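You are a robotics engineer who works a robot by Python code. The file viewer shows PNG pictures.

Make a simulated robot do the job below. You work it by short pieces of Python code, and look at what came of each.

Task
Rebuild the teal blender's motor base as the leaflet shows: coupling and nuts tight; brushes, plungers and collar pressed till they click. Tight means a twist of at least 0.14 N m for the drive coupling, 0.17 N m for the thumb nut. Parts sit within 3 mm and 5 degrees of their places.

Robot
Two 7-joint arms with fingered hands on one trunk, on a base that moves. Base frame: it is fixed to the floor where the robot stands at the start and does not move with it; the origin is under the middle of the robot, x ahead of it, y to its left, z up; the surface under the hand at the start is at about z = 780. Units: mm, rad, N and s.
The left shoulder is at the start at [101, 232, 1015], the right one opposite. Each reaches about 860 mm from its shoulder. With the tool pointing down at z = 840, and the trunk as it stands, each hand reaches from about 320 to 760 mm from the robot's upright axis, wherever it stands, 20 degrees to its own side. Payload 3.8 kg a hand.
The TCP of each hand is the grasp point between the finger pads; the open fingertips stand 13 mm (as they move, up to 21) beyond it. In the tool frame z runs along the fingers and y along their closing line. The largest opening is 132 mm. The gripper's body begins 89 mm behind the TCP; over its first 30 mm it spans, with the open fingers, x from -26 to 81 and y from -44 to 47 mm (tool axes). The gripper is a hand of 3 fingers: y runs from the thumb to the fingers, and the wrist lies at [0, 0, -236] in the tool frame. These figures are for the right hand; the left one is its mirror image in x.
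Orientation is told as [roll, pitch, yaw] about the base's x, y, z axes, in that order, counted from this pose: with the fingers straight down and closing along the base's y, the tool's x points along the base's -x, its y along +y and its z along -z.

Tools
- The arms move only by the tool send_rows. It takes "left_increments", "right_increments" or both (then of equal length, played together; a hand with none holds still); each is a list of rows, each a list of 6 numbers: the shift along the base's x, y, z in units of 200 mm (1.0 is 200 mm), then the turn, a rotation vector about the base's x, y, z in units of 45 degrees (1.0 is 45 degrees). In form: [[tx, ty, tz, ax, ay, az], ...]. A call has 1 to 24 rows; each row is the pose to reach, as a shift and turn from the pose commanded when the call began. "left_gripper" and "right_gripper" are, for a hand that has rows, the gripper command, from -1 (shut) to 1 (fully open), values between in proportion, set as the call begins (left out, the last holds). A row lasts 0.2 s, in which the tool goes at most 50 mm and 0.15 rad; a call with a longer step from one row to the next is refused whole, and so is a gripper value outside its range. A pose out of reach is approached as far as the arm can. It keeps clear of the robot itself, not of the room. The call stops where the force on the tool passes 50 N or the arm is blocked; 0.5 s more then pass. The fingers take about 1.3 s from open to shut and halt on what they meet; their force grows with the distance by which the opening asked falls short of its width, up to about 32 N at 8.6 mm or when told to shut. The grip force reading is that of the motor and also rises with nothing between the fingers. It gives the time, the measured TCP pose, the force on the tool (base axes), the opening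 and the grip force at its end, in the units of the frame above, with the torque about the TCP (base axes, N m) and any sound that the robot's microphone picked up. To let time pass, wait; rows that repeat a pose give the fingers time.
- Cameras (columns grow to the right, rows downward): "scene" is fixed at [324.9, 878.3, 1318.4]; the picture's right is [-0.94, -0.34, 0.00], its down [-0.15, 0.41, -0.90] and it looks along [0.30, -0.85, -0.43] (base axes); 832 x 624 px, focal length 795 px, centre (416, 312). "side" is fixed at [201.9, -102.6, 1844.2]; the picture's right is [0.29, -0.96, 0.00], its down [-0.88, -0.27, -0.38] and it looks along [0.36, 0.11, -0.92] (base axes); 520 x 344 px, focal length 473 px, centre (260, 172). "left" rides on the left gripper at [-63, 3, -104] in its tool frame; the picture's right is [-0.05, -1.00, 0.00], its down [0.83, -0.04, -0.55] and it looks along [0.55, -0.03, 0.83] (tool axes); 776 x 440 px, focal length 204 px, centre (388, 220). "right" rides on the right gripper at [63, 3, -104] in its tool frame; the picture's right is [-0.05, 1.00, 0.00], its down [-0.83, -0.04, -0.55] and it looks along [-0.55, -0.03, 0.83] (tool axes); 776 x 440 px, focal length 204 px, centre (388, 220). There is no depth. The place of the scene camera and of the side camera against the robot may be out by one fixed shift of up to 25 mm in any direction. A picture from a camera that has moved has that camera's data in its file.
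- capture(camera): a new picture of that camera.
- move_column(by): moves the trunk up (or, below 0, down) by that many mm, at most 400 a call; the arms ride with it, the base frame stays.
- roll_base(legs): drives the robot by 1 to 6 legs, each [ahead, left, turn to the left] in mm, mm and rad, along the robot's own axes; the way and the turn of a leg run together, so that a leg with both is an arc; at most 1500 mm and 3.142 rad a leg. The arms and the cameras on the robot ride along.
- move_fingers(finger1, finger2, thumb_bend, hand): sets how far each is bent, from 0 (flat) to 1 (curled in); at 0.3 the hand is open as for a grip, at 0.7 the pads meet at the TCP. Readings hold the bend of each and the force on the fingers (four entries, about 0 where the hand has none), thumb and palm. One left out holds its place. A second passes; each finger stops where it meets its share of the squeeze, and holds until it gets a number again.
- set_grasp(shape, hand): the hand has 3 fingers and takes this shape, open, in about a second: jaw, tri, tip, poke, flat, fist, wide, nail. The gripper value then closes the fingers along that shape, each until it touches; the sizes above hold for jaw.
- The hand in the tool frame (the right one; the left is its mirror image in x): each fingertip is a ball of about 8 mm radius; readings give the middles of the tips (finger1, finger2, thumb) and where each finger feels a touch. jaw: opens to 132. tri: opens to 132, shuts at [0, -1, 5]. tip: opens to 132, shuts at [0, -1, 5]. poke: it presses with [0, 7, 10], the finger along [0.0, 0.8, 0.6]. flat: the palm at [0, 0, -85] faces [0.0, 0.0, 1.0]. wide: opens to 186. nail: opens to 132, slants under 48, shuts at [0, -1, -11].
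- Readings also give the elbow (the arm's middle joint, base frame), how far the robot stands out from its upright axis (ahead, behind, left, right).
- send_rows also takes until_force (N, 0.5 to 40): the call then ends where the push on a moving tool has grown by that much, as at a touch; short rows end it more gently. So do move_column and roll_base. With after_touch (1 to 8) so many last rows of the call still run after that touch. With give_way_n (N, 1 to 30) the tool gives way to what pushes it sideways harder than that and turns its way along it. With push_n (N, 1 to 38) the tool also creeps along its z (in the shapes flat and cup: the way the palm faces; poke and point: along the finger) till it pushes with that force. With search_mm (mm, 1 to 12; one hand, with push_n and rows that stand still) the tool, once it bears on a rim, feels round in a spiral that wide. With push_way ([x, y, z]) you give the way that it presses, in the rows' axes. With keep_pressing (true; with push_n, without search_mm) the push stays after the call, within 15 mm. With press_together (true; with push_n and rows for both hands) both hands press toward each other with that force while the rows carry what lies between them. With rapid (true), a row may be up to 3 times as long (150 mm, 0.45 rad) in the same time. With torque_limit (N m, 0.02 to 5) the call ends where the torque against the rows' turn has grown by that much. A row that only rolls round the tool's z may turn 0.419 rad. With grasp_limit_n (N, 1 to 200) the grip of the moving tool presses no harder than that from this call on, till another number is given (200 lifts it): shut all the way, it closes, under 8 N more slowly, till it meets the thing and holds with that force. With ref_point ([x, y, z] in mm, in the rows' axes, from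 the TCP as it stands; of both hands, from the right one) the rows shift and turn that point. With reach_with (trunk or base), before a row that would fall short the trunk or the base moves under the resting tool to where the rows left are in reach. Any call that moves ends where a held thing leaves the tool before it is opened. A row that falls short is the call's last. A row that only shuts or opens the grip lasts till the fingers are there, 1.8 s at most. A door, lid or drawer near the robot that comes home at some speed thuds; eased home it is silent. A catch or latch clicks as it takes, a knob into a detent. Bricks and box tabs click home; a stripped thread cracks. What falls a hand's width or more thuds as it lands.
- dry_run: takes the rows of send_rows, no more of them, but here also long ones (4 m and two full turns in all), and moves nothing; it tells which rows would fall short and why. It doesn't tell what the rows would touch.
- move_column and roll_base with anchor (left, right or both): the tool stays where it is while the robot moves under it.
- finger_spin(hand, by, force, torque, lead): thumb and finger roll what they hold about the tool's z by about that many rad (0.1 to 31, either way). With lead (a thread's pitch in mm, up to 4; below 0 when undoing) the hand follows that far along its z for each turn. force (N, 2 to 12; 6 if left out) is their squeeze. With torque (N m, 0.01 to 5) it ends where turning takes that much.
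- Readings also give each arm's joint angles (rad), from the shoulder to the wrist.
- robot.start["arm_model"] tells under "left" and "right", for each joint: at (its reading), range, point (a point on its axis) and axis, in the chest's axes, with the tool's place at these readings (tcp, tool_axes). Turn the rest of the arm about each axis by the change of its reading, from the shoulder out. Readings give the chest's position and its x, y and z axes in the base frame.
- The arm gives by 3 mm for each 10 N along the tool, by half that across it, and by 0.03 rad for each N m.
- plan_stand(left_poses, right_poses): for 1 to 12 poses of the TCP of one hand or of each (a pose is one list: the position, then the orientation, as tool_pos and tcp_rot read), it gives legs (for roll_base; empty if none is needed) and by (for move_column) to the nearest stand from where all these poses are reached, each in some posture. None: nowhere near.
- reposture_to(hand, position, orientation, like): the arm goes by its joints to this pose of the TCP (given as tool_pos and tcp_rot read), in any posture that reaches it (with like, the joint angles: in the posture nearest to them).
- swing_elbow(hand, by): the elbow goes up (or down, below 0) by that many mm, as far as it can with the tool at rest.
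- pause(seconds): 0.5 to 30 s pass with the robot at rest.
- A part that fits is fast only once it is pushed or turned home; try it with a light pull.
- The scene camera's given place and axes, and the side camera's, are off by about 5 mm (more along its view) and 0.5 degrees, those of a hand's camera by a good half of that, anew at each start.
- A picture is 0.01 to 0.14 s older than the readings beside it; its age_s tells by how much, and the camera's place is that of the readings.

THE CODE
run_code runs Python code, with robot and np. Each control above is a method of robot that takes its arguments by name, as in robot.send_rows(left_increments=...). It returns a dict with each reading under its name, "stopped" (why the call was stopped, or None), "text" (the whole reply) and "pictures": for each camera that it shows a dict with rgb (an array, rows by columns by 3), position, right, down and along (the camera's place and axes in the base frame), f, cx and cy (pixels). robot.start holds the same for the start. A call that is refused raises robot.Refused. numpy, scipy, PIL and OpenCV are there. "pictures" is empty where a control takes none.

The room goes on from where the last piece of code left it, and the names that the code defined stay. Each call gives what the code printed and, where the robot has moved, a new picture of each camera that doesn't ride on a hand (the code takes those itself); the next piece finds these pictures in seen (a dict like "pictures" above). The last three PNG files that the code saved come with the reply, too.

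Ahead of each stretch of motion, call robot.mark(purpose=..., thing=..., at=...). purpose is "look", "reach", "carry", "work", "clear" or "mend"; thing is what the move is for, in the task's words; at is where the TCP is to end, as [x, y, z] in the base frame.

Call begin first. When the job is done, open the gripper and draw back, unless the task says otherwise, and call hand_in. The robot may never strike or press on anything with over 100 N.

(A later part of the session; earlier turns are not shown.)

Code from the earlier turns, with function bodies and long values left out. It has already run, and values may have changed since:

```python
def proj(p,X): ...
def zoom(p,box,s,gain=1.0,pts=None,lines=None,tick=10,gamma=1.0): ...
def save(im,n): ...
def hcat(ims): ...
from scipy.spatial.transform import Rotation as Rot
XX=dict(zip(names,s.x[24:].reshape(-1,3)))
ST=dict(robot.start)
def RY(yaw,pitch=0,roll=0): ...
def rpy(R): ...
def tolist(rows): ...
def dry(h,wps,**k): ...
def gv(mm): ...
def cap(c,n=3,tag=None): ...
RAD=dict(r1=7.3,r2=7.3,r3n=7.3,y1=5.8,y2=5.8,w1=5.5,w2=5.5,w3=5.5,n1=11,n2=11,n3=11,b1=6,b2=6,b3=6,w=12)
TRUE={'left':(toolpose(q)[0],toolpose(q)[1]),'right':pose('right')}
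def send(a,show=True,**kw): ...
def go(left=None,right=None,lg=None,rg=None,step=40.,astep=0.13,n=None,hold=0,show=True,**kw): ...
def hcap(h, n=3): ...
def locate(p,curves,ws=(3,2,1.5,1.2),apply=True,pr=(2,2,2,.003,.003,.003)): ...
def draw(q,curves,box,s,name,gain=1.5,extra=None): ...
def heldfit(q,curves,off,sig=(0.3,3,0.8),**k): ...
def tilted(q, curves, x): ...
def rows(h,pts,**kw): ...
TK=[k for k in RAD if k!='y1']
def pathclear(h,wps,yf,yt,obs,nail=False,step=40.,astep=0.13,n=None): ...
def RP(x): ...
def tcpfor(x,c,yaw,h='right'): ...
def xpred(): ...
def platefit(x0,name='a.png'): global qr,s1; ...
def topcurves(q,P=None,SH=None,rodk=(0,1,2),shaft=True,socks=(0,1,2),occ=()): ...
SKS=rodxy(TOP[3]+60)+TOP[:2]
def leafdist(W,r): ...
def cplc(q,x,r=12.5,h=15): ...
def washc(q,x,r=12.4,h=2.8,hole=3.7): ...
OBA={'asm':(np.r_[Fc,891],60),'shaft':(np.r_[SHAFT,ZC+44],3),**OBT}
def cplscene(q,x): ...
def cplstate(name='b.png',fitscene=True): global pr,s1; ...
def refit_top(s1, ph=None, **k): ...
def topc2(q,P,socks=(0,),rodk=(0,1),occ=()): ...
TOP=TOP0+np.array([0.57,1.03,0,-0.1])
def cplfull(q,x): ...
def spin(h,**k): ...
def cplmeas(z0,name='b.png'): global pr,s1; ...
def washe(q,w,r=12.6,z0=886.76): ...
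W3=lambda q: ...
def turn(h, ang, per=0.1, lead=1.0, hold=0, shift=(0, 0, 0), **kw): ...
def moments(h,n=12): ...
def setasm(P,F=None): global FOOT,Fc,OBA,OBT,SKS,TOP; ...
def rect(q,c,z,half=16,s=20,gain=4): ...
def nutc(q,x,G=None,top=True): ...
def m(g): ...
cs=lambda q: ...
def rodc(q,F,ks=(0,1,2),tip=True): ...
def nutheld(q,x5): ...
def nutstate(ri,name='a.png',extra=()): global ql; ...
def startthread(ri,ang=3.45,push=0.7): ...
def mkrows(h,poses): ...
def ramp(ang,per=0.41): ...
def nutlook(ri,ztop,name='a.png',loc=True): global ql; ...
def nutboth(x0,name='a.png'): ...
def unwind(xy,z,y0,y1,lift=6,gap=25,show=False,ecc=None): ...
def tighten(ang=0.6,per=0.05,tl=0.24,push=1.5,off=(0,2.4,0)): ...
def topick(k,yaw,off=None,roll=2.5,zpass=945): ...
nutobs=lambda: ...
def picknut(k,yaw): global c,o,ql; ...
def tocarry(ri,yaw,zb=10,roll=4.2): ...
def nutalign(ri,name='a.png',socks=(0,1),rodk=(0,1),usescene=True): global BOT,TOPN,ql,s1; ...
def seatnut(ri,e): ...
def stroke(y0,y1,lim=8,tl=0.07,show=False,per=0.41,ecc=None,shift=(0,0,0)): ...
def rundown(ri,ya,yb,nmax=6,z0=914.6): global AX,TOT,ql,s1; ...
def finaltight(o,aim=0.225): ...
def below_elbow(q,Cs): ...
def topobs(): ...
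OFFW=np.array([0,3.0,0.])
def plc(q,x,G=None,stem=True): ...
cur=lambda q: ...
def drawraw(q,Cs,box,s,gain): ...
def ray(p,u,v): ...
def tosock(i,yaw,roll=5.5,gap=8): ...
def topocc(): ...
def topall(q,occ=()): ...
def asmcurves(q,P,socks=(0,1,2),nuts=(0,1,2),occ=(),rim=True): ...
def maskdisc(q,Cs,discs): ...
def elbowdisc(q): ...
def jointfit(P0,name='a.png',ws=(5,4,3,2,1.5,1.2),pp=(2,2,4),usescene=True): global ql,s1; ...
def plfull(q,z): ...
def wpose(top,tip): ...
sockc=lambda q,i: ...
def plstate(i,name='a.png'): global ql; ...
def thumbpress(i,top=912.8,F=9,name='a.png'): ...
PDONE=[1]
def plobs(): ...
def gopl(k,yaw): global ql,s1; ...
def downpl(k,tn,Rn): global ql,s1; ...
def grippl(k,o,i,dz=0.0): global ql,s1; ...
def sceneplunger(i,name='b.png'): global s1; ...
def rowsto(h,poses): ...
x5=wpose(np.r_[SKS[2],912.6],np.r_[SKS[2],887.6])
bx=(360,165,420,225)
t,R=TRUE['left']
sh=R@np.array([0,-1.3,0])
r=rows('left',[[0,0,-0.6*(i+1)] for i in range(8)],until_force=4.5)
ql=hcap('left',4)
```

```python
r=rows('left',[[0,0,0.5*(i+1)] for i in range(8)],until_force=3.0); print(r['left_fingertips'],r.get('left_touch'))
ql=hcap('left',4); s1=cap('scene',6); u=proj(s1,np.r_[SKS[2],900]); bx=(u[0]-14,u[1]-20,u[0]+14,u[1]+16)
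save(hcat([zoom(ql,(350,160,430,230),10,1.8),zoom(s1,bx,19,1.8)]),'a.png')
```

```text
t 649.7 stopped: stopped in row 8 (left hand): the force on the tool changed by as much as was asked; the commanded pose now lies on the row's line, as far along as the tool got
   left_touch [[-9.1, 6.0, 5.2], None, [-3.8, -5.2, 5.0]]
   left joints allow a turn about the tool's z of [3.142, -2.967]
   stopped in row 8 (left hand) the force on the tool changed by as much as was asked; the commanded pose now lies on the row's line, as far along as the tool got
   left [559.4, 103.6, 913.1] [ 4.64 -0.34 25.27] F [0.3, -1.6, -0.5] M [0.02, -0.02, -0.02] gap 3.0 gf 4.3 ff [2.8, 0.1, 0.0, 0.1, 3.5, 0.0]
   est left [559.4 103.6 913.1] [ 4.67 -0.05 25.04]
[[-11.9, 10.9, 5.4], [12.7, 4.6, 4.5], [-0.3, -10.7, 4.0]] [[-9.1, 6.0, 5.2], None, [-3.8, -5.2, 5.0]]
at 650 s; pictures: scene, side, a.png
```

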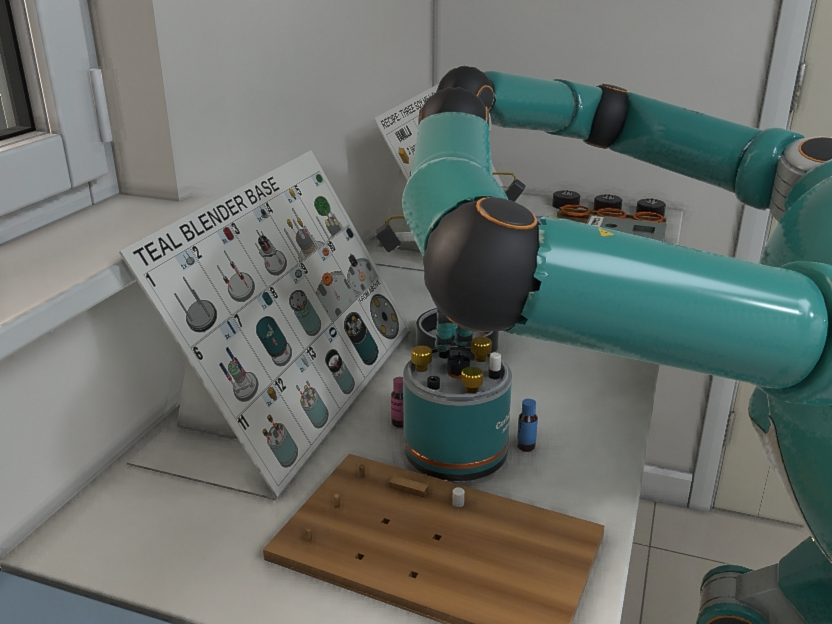

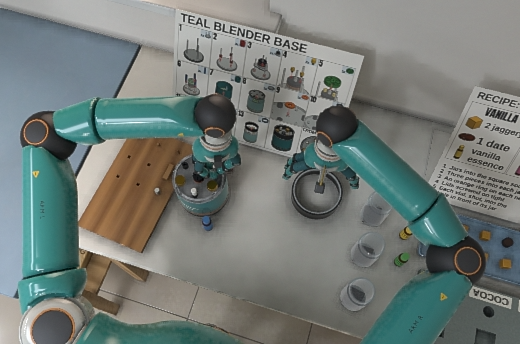

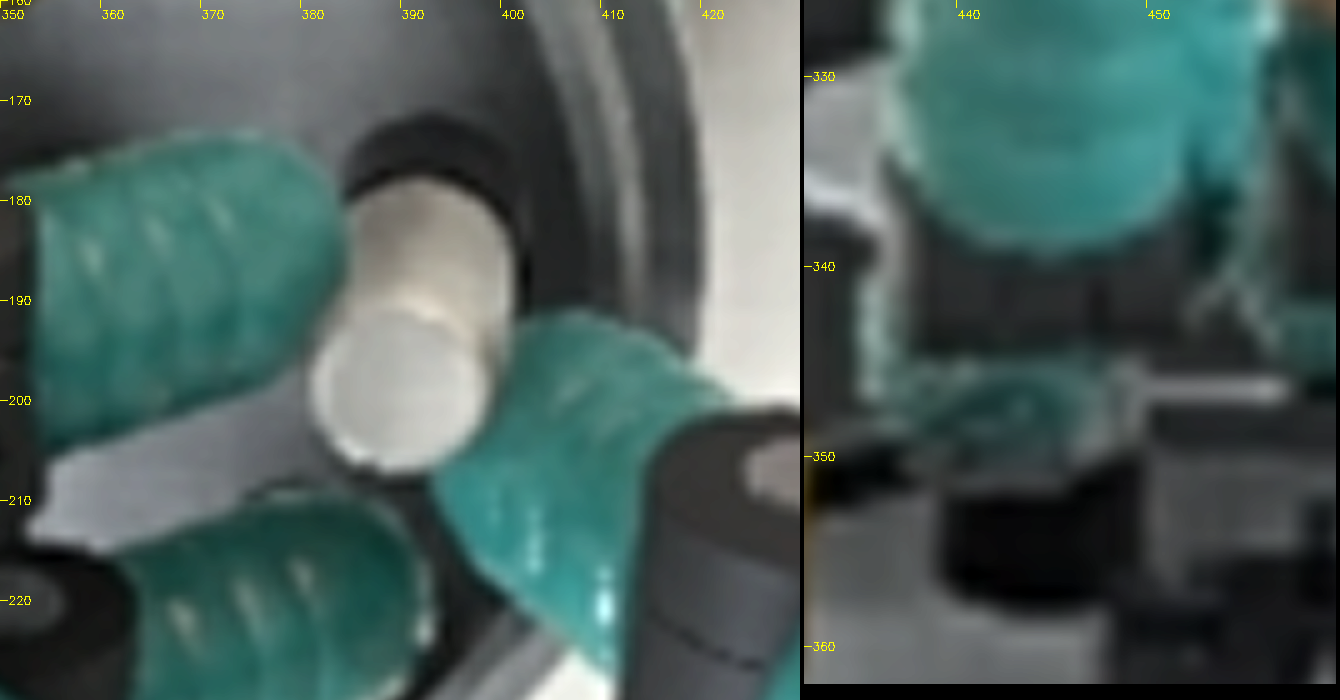

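```python
PDONE.append(2)
t,R=TRUE['left']; robot.mark(purpose='clear',thing='plunger',at=[float(t[0]),float(t[1]),float(t[2]+20)])
r=rows('left',[[0,0,0],[0,0,0.5],[0,0,6],[0,0,20]],left_gripper=gv(15),grasp_limit_n=200)
x=jointfit(TOP[[0,1,3]],ws=(4,3,2,1.5,1.2),pp=(1.5,1.5,2))
print(XX['w1'],OFFW)
W,tn,Rn,ok=gopl('w1',120); print(ok,tn,[ (w[0].round(1),np.degrees(rpy(w[1])).round(1)) for w in W])
```

```text
t 651.5 stopped: None
   left joints allow a turn about the tool's z of [3.142, -2.967]
   left [559.2, 104.1, 933.6] [ 4.58 -0.4  25.27] F [0.1, 0.0, 0.5] M [-0.01, 0.01, -0.01] gap 14.2 gf 0.1 ff [0.1, 0.1, 0.1, 0.0, 0.0, 0.1]
   est left [559.39 103.62 933.12] [ 4.67 -0.06 25.04]
fit [539.28 140.62   7.35  -1.18   2.12  -0.45   0.     0.    -0.  ] n 669 medres 0.20
tool [558.2  105.81 932.67] [ 4.69 -0.07 25.01] socks [555.03 178.36 498.72 135.38 564.1  108.1 ]
[506.23 244.21 809.  ] [0. 3. 0.]
(16, {'asm': (11.4, array([509., 246., 809.])), 'blk2': (11.9, array([509., 246., 809.])), 'pl2': (12.0, array([557., 109., 935.])), 'nut2': (14.4, array([558., 107., 933.]))})
15 every row is in reach
left fingertips at the last pose, as now bent (base frame): [[489.0, 246.0, 831.0], [502.0, 226.0, 831.0], [524.0, 252.0, 830.0]]
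True [508.82 245.71 808.79] [(array([553.3, 119.8, 945. ]), array([ 4. ,  0. , 39.3])), (array([510.8, 239.7, 945. ]), array([  4.,   0., 101.])), (array([508.8, 245.7, 900. ]), array([  4.,   0., 120.])), (array([508.8, 245.7, 833.8]), array([  4.,   0., 120.]))]
at 651 s; pictures: scene, side, a.png
```

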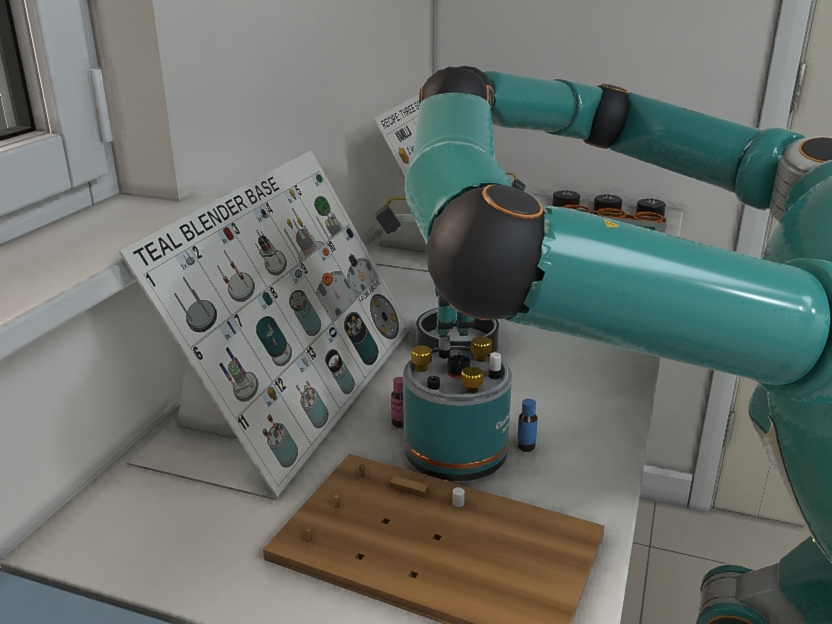

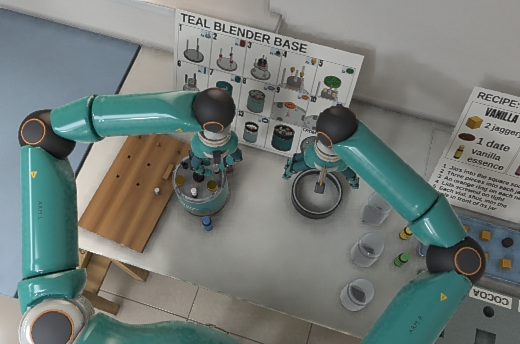

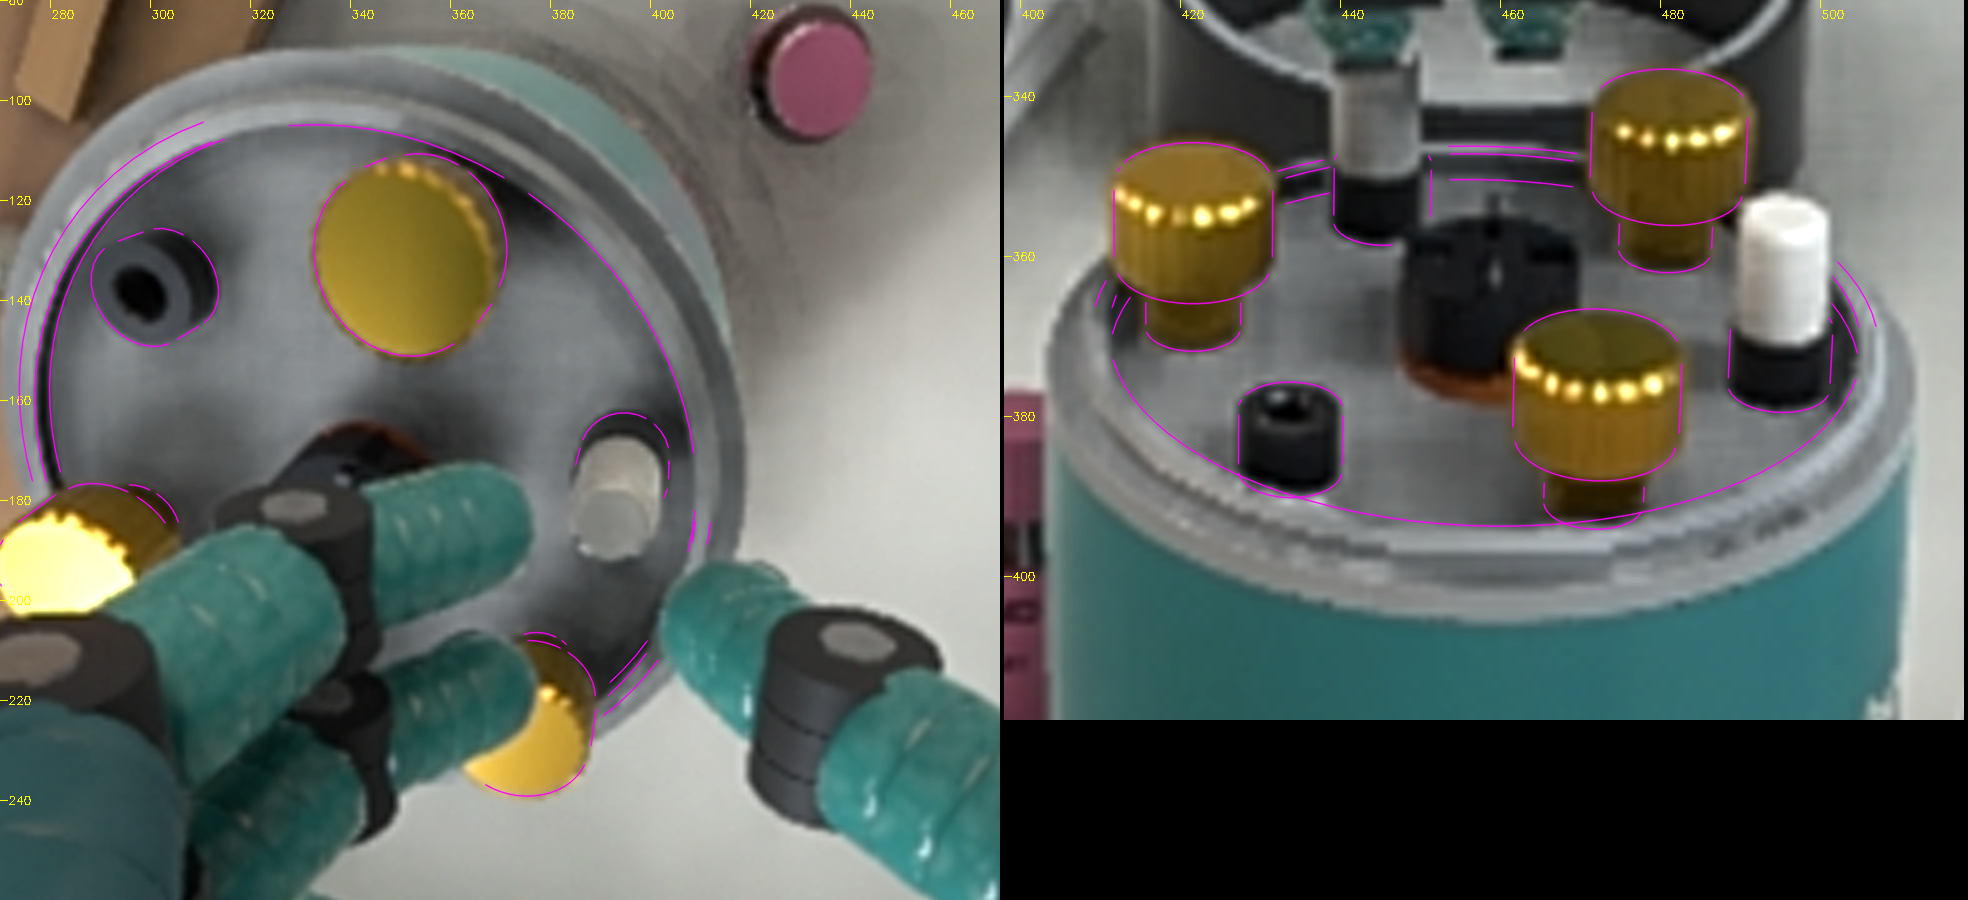

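```python
OFFW=np.array([-5.0,0.8,-1.0])
W,tn,Rn,ok=gopl('w1',120); print(ok,tn)
if ok:
    robot.mark(purpose='reach',thing='plunger',at=[float(v) for v in tn])
    r=go(left=W,lg=22,astep=0.145)
    ql=hcap('left',4); t,R=TRUE['left']
    save(draw(ql,plc(ql,XX['w1'],stem=False),(335,145,445,240),9,None,1.4),'a.png')
```

```text
(16, {'asm': (6.3, array([509., 240., 808.])), 'blk2': (7.5, array([509., 240., 808.])), 'pl2': (12.1, array([557., 108., 935.])), 'nut1': (12.2, array([509., 240., 808.]))})
15 every row is in reach
left fingertips at the last pose, as now bent (base frame): [[490.0, 240.0, 830.0], [503.0, 220.0, 830.0], [524.0, 247.0, 829.0]]
True [509.36 240.24 807.95]
t 654.9 stopped: None
   left joints allow a turn about the tool's z of [4.538, -1.396]
   left [510.0, 238.1, 832.3] [  3.9   -0.52 120.15] F [0.2, 0.7, -0.8] M [0.01, -0.01, 0.01] gap 21.2 gf 0.1 ff [0.1, 0.0, 0.1, 0.0, 0.0, 0.0]
   est left [509.62 239.39 832.69] [  3.96  -0.21 120.06]
at 655 s; pictures: scene, side, a.png
```

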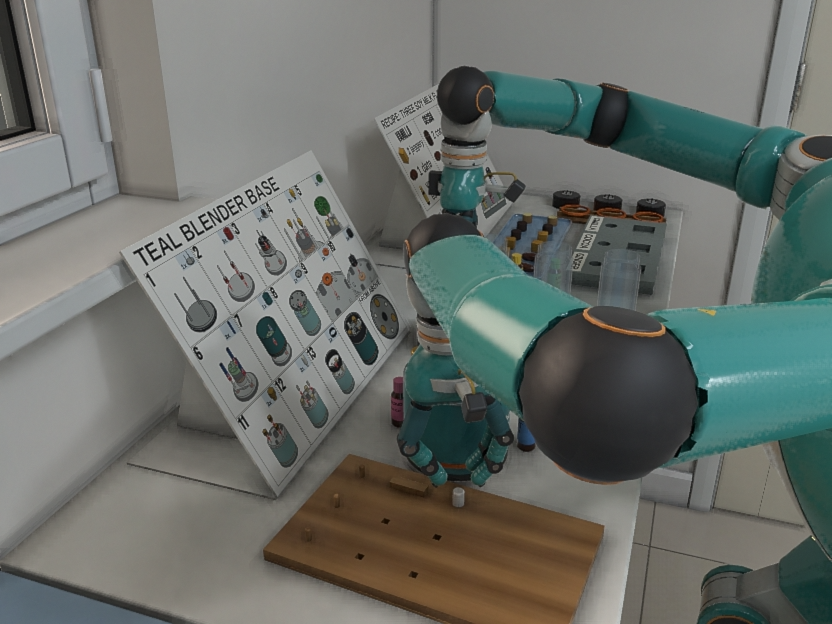

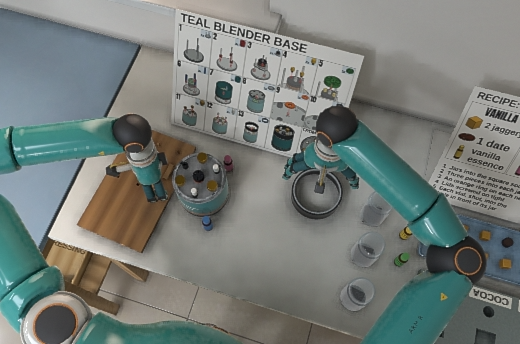

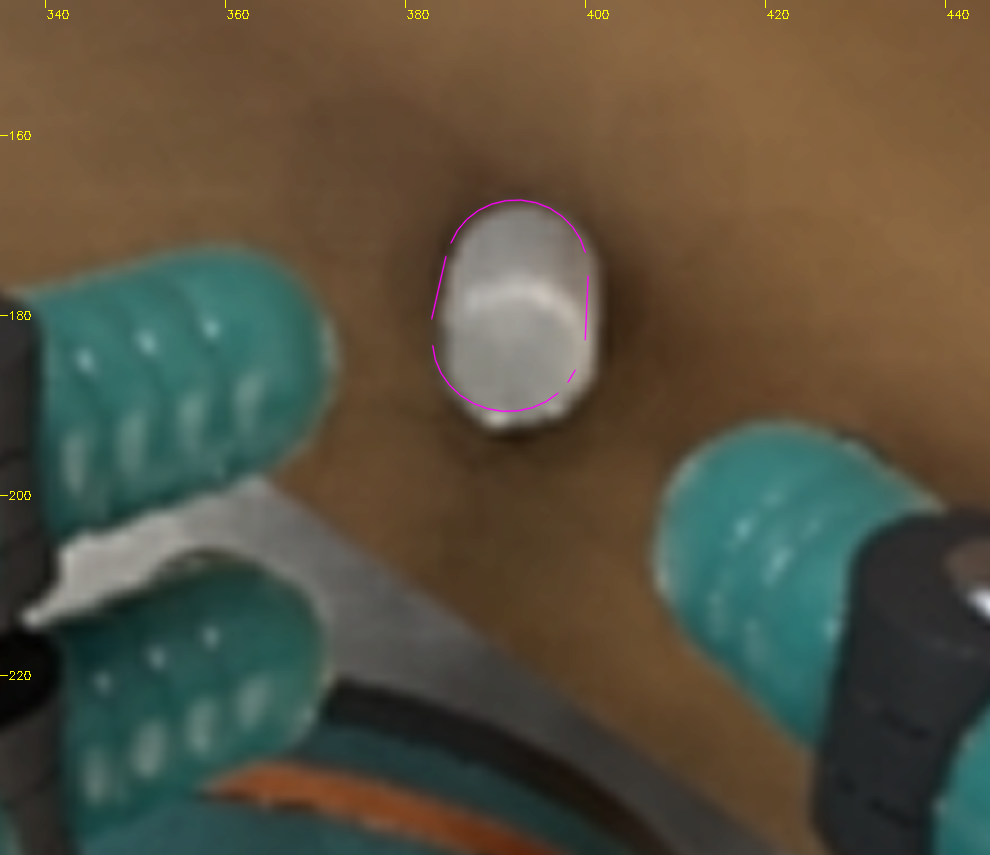

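```python
tn2=tn+np.array([0,0,2.2]); OFFW=np.array([-5.0,0.8,1.2])
o=downpl('w1',tn2,Rn); print(o, ST['left_fingertips'])
```

```text
fit [507.31 243.93] n 43 medres 0.17
[507.31 243.93] [506.23 244.21 809.  ]
t 656.1 stopped: None
   left joints allow a turn about the tool's z of [4.538, -1.396]
   left [510.7, 239.3, 810.6] [  3.9   -0.52 120.15] F [-0.1, -1.0, 0.4] M [-0.03, 0.01, 0.0] gap 21.2 gf 0.1 ff [0.0, 0.0, 0.1, 0.0, 0.0, 0.0]
   est left [509.41 240.21 810.16] [  4.    -0.02 120.01]
fit [-6.31  1.44 -0.4 ] n 44 medres 0.08
   in tool [-6.31  1.44 -0.4 ]
[-6.31  1.44 -0.4 ] [[-12.1, 19.5, 6.1], [12.3, 18.4, 4.7], [0.2, -20.5, 4.2]]
at 656 s; pictures: scene, side, a.png
```

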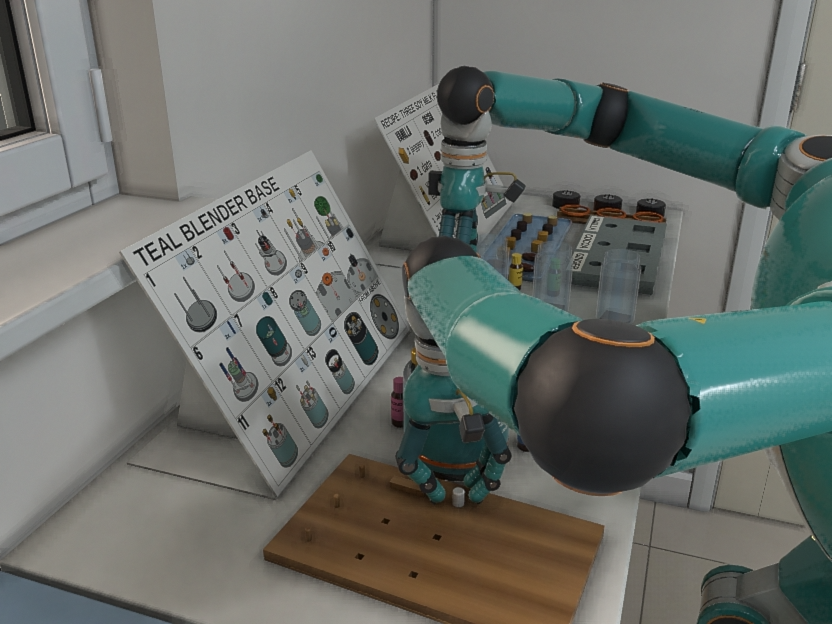

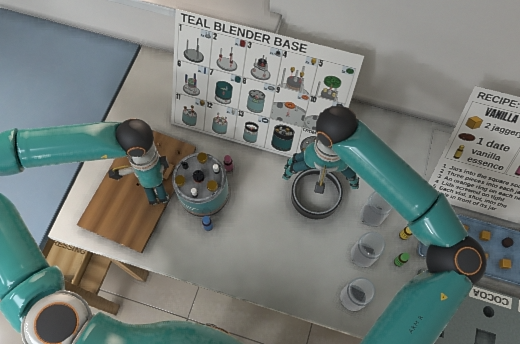

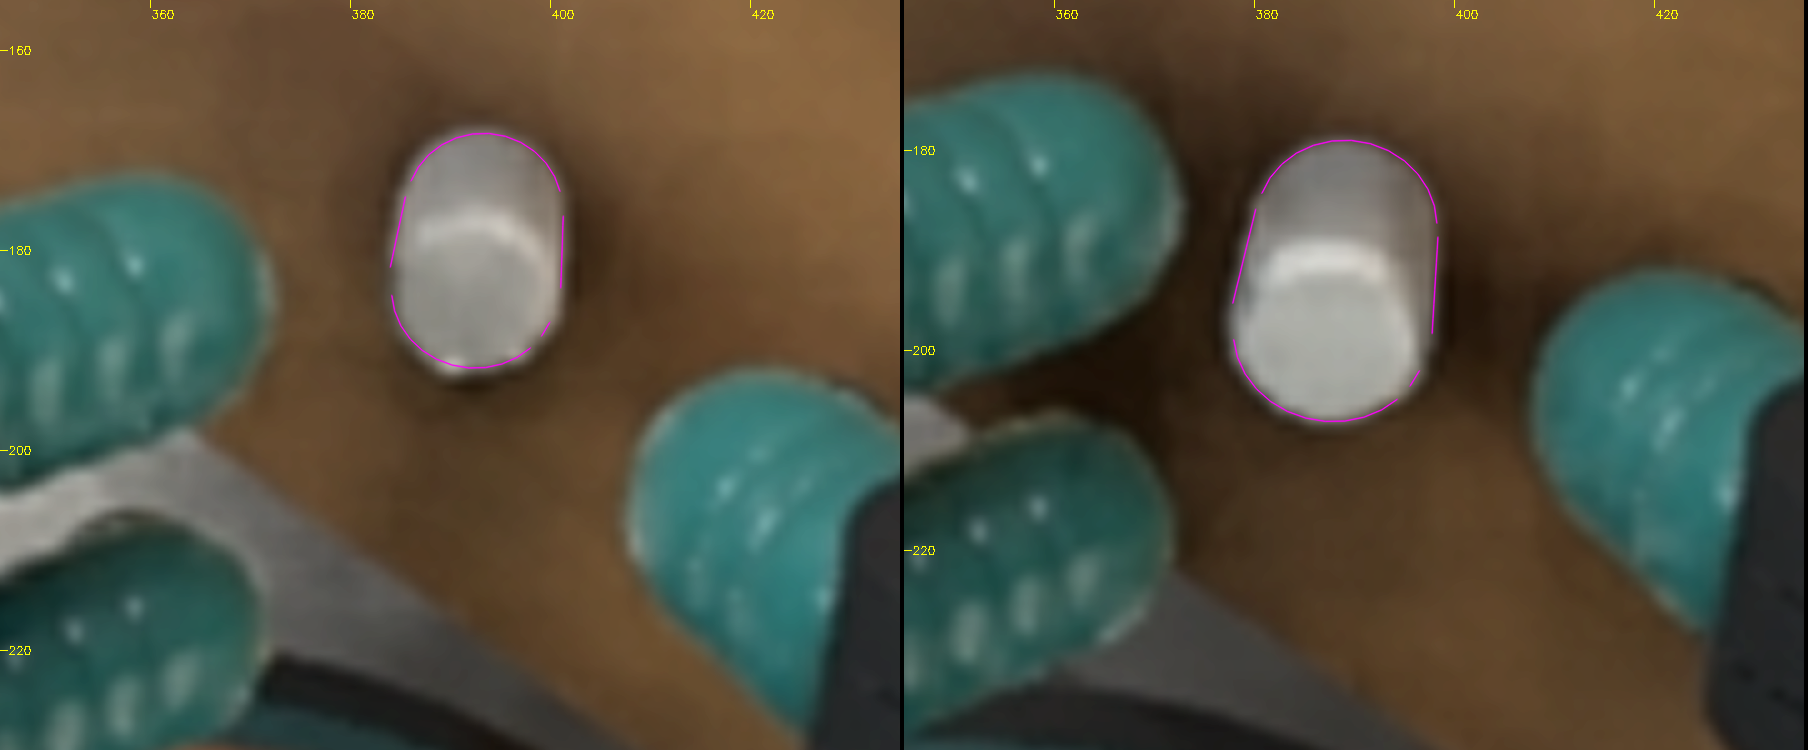

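```python
t,R=TRUE['left']; sh=R@np.array([-0.7,0.6,0]); sh[2]=0
r=send({'left_increments':tolist([list(sh/200)+[0,0,0]]*5),'left_gripper':gv(1.0)},grasp_limit_n=6); print(r['left_fingertips'],r.get('left_touch'))
ql=hcap('left',4); c,o=heldfit(ql,lambda q,x:plc(q,x,stem=False),np.array([-5.6,1,-0.4]),sig=(2,2,0.5))
save(hcat([zoom(ql,(355,165,425,230),12,1.8),draw(ql,plc(ql,c,stem=False),(355,165,425,230),12,None,1.4)]),'a.png')
```

```text
t 657.9 stopped: None
   left_mean force [0.35, 0.52, 0.56]
   left_touch [[-8.1, 6.9, 5.1], None, [-1.9, -2.6, 4.5]]
   right_mean force [0.13, 0.08, -0.25]
   left joints allow a turn about the tool's z of [4.538, -1.396]
   left [509.9, 239.7, 812.3] [  3.9   -0.4  120.15] F [0.6, 1.4, 0.6] M [0.01, 0.01, -0.01] gap 0.3 gf 6.2 ff [5.9, 0.0, 0.0, 0.1, 6.6, 0.1]
   est left [508.55 240.51 810.17] [  4.    -0.02 120.01]
[[-12.2, 11.0, 6.0], [12.2, 4.1, 3.8], [0.5, -8.7, 4.7]] [[-8.1, 6.9, 5.1], None, [-1.9, -2.6, 4.5]]
fit [-5.15  2.72 -0.74] n 17 medres 0.19
   in tool [-5.15  2.72 -0.74]
at 658 s; pictures: scene, side, a.png
```

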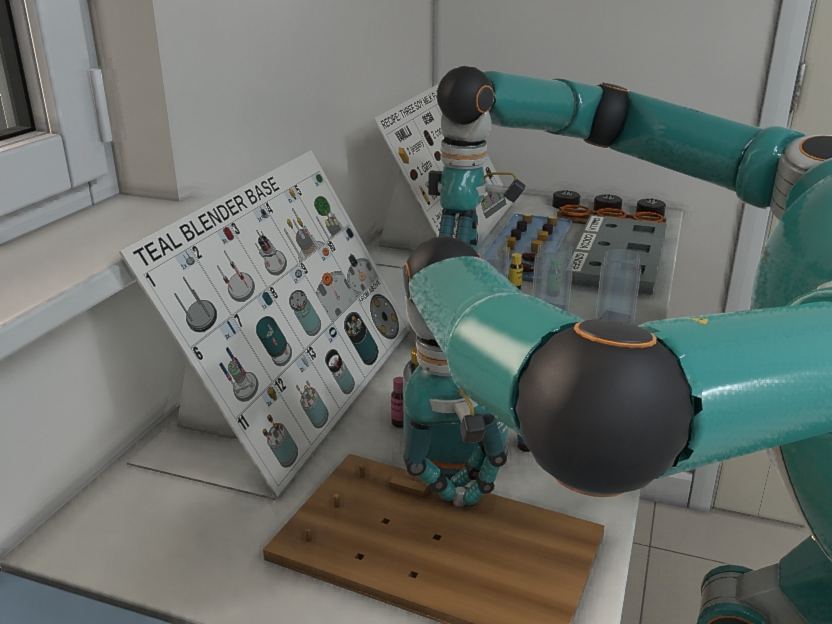

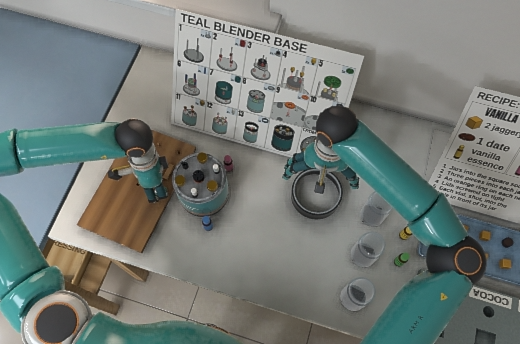

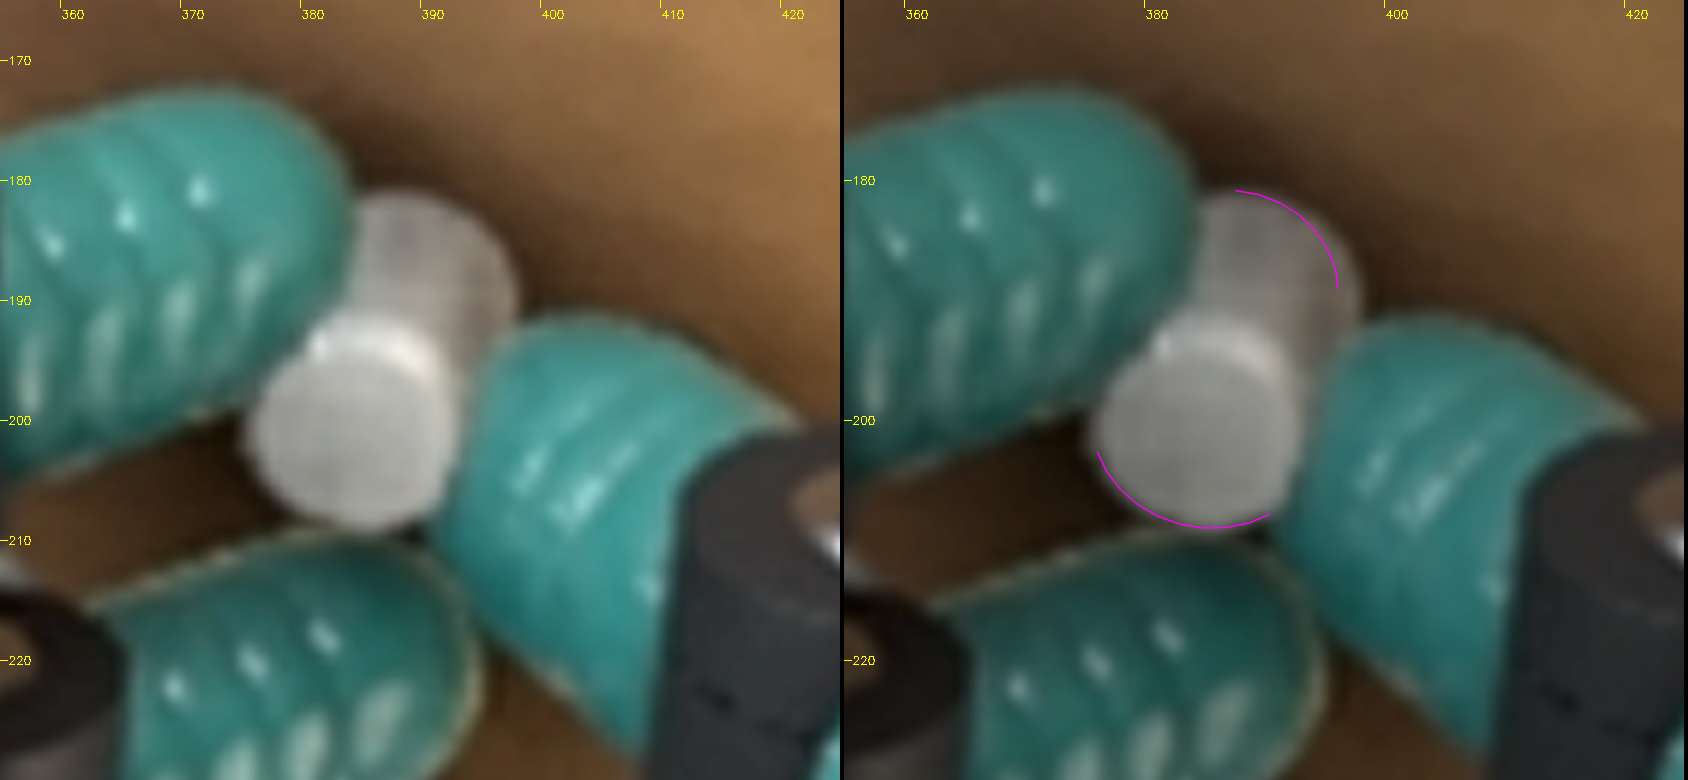

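```python
robot.mark(purpose='carry',thing='plunger',at=[float(SKS[0][0]),float(SKS[0][1]),925.])
r=rows('left',[[0,0,1.5],[0,0,4],[0,0,8],[0,0,15],[0,0,26]]); print(r['left_fingertips'],r.get('left_touch'))
ql=hcap('left',5); s1=cap('scene',6); t,R=TRUE['left']
WTOP=np.array([-5.0,2.9,-0.7]); WTIP=np.array([-5.0,-0.4,24.1]); u=proj(s1,t+R@WTOP); x5=wpose(t+R@WTOP,t+R@WTIP); bx=(u[0]-18,u[1]-8,u[0]+18,u[1]+32)
save(hcat([zoom(ql,(365,168,410,220),13,1.8),drawraw(ql,tilted(ql,plfull,x5),(365,168,410,220),13,1.8)]),'a.png')
save(hcat([zoom(s1,bx,20,1.6),drawraw(s1,tilted(s1,plfull,x5),bx,20,1.6)]),'b.png')
TK.remove('w1'); RAD.pop('w1')
```

```text
t 659.3 stopped: None
   left_touch [[-7.9, 7.4, 6.2], None, [-2.0, -2.5, 5.1]]
   left joints allow a turn about the tool's z of [4.538, -1.396]
   left [510.4, 240.6, 836.3] [  3.9   -0.4  120.15] F [0.4, -0.7, 1.3] M [-0.01, 0.02, 0.01] gap 0.2 gf 6.3 ff [6.3, 0.1, 0.0, 0.0, 6.4, 0.1]
   est left [508.63 240.52 836.17] [  3.99  -0.04 120.01]
[[-12.2, 11.0, 6.0], [12.2, 4.1, 3.8], [0.5, -8.7, 4.7]] [[-7.9, 7.4, 6.2], None, [-2.0, -2.5, 5.1]]
at 659 s; pictures: scene, side, a.png, b.png
```

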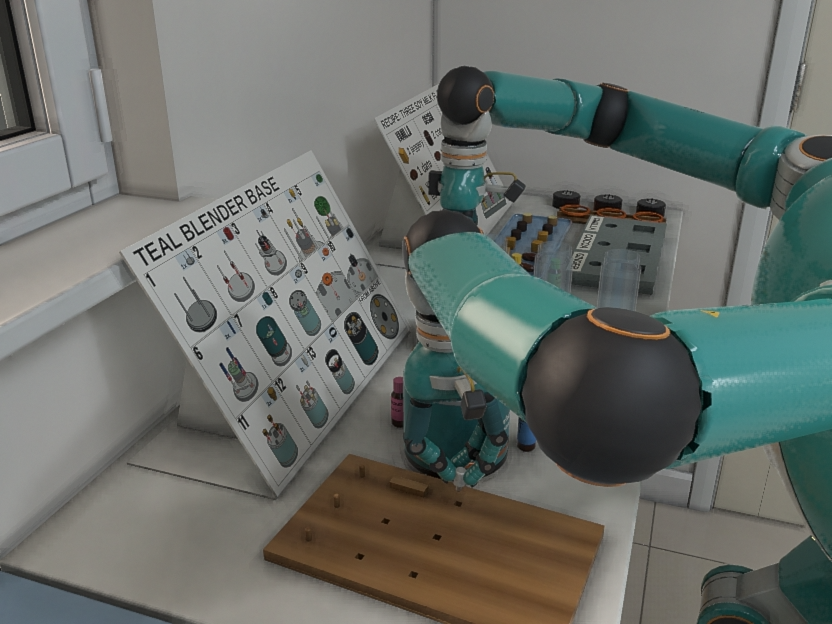

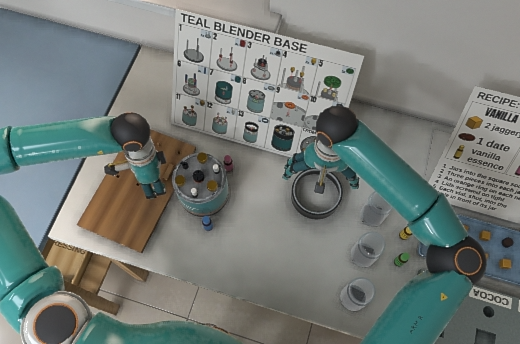

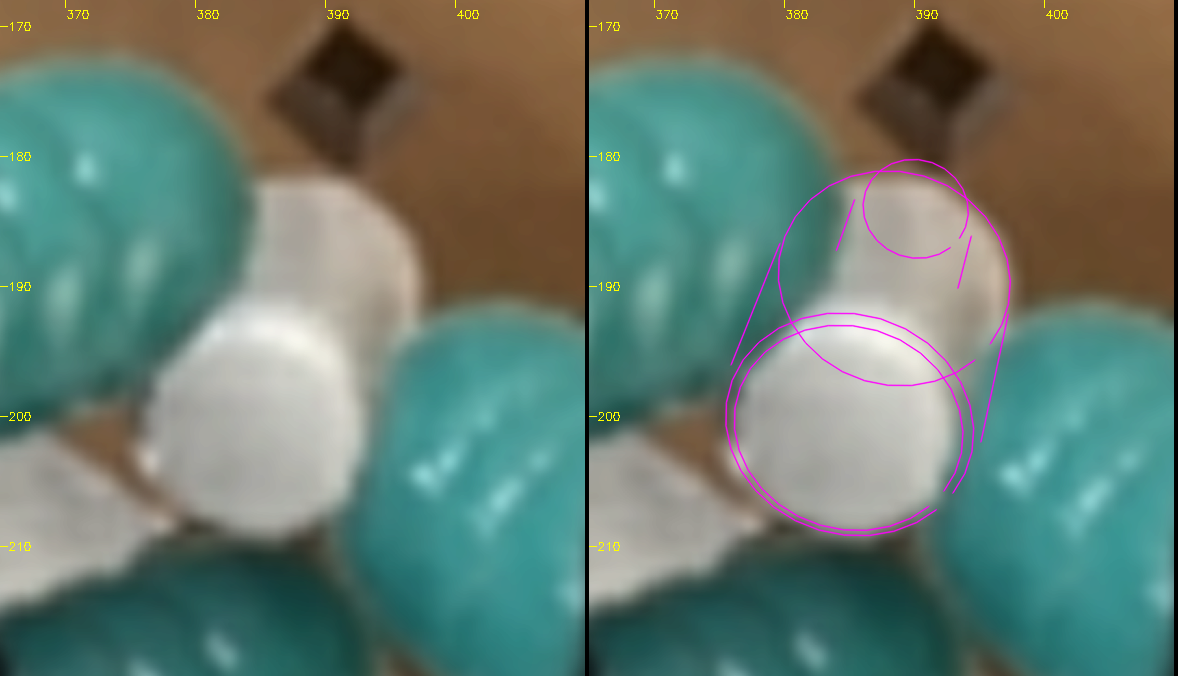

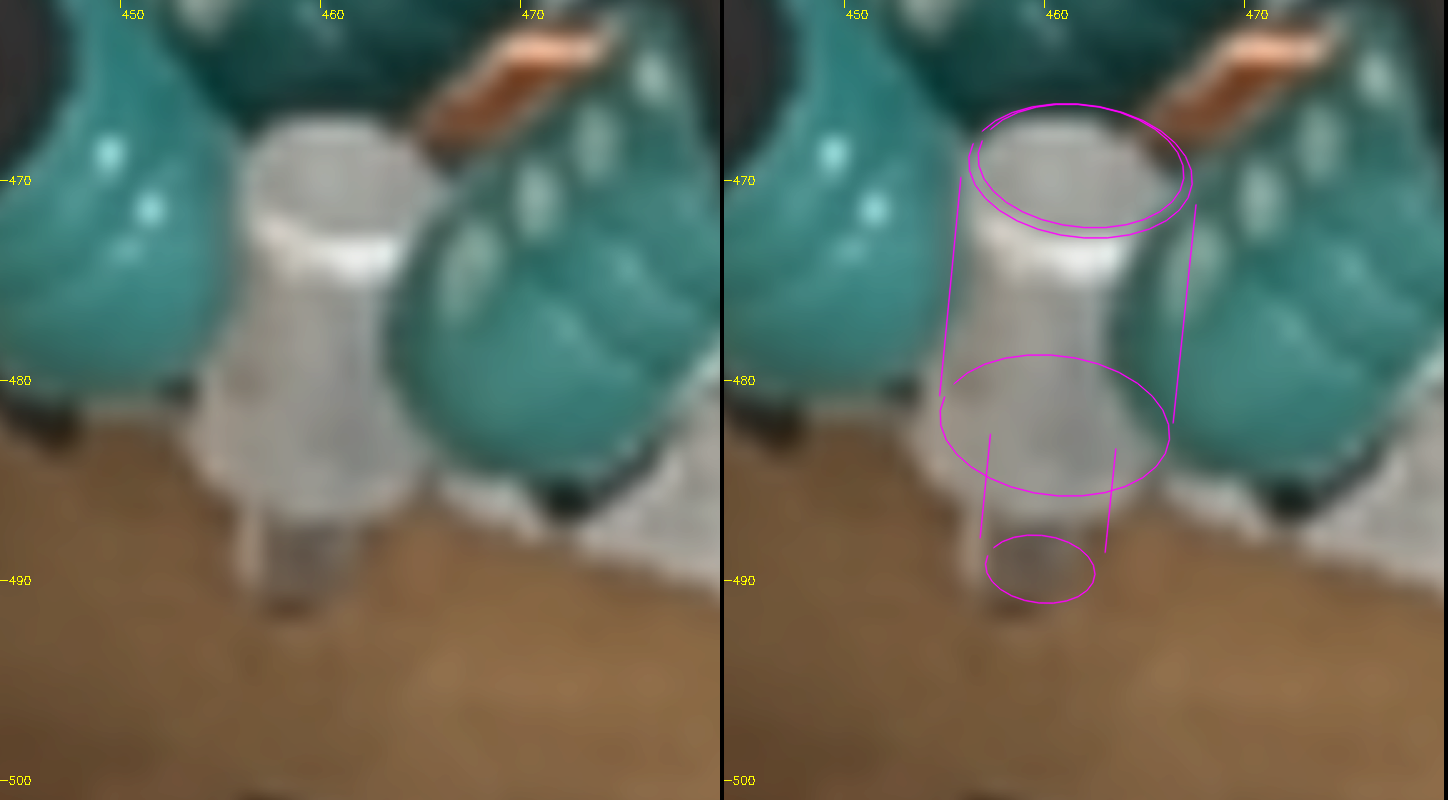

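```python
WTOP=np.array([-4.9,2.9,-0.7]); WTIP=np.array([-4.3,-0.6,24.0])
a=(WTIP-WTOP); a/=np.linalg.norm(a)
def upright(yaw,a,k=1.0):
    R=RY(yaw,0,0); v=R@a; ax=np.cross(v,[0,0,-1.]); return Rot.from_rotvec(k*ax/np.linalg.norm(ax)*np.arcsin(np.linalg.norm(ax))).as_matrix()@R
Rt=upright(147,a,0.92); print(np.degrees(rpy(Rt)))
tt=np.r_[SKS[0],896.6+7]-Rt@WTIP; t1,R1=TRUE['left']
def slerp(Ra,Rb,s): return Rot.from_rotvec(s*Rot.from_matrix(Rb@Ra.T).as_rotvec()).as_matrix()@Ra
d=(tt-t1)[:2]; dv=d/np.linalg.norm(d)
W=[(np.r_[t1[:2],905],slerp(R1,Rt,0.25)),(np.r_[t1[:2]+d*0.12,945],slerp(R1,Rt,0.55)),(np.r_[tt[:2]-dv*8,948],slerp(R1,Rt,0.95)),(tt,Rt)]
print(pathclear('left',W+[(tt-[0,0,16],Rt)],9,9,{**OBA,**nutobs(),**plobs()},astep=0.145)); dd=dry('left',W+[(tt-[0,0,16],Rt)],astep=0.145); print(tt)
```

```text
[  7.42  -1.27 146.92]
(7, {'sock0': (1.7, array([560., 178., 911.])), 'nut0': (2.1, array([560., 178., 911.])), 'asm': (6.3, array([560., 178., 911.])), 'nut1': (8.1, array([560., 178., 911.]))})
7 every row is in reach
left fingertips at the last pose, as now bent (base frame): [[545.0, 173.0, 908.0], [569.0, 166.0, 909.0], [566.0, 183.0, 908.0]]
[560.44 177.83 927.38]
at 659 s; pictures: scene, side
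```

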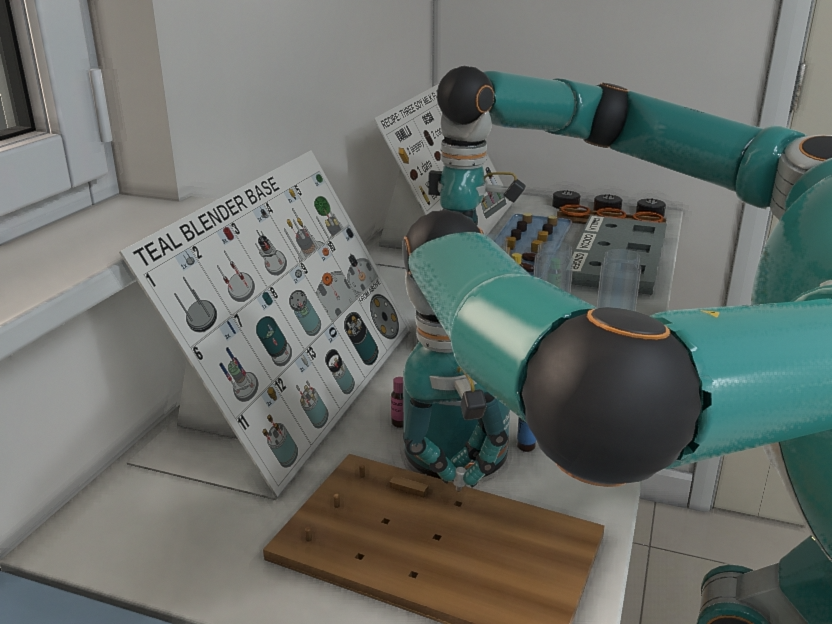

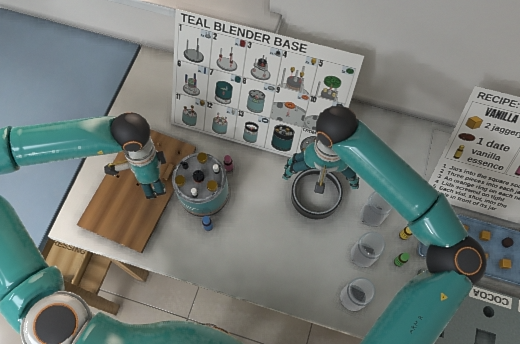

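```python
Rt=upright(140,a,0.92); tt=np.r_[SKS[0],896.6+7]-Rt@WTIP
d=(tt-t1)[:2]; dv=d/np.linalg.norm(d)
W=[(np.r_[t1[:2],905],slerp(R1,Rt,0.25)),(np.r_[t1[:2]+d*0.2,942],slerp(R1,Rt,0.55)),(np.r_[tt[:2]-dv*8,944],slerp(R1,Rt,0.95)),(tt,Rt)]
print(pathclear('left',W+[(tt-[0,0,16],Rt)],9,9,{**OBA,**nutobs(),**plobs()},astep=0.145)); dd=dry('left',W,astep=0.145)
if 'every row' in dd['text']:
    robot.mark(purpose='carry',thing='plunger',at=[float(v) for v in tt])
    r=go(left=W,step=28,hold=1); print(r['left_fingertips'],r.get('left_touch'))
    x=jointfit(TOP[[0,1,3]],name='c.png',ws=(4,3,2,1.5,1.2),pp=(0.5,0.5,0.7)); tip,e=plstate(0); sceneplunger(0)
```

```text
(7, {'sock0': (1.7, array([560., 177., 911.])), 'nut0': (3.4, array([560., 177., 911.])), 'asm': (6.3, array([560., 177., 911.])), 'nut1': (7.2, array([560., 177., 911.]))})
7 every row is in reach
left fingertips at the last pose, as now bent (base frame): [[545.0, 175.0, 924.0], [568.0, 165.0, 925.0], [567.0, 182.0, 924.0]]
t 661.6 stopped: None
   left_touch [[-8.1, 7.2, 6.4], None, [-2.3, -3.0, 5.0]]
   left joints allow a turn about the tool's z of [4.887, -1.222]
   left [560.5, 175.7, 929.8] [  7.62  -1.32 140.09] F [0.7, -0.2, -0.5] M [0.03, -0.01, 0.01] gap 0.2 gf 6.0 ff [5.9, 0.0, 0.0, 0.0, 5.9, 0.0]
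   est left [560.38 176.77 928.03] [  7.47  -1.28 139.96]
[[-12.2, 11.0, 6.0], [12.2, 4.1, 3.8], [0.2, -9.1, 5.2]] [[-8.1, 7.2, 6.4], None, [-2.3, -3.0, 5.0]]
fit [539.44 140.74   7.62  -0.08   0.94  -0.24  -0.01   0.     0.01] n 550 medres 0.26
tool [560.65 176.71 928.37] [  8.02  -0.83 140.4 ] socks [555.01 178.56 498.9  135.32 564.41 108.35]
   locate shift [-0.01  0.02 -0.  ] [-0.01 -0.    0.01] -> tool [560.65 176.72 928.38] [  8.02  -0.83 140.41]
tip [555.32 177.56 904.62] err [-0.31  1.01]
at 662 s; pictures: scene, side, c.png, a.png, b.png
```

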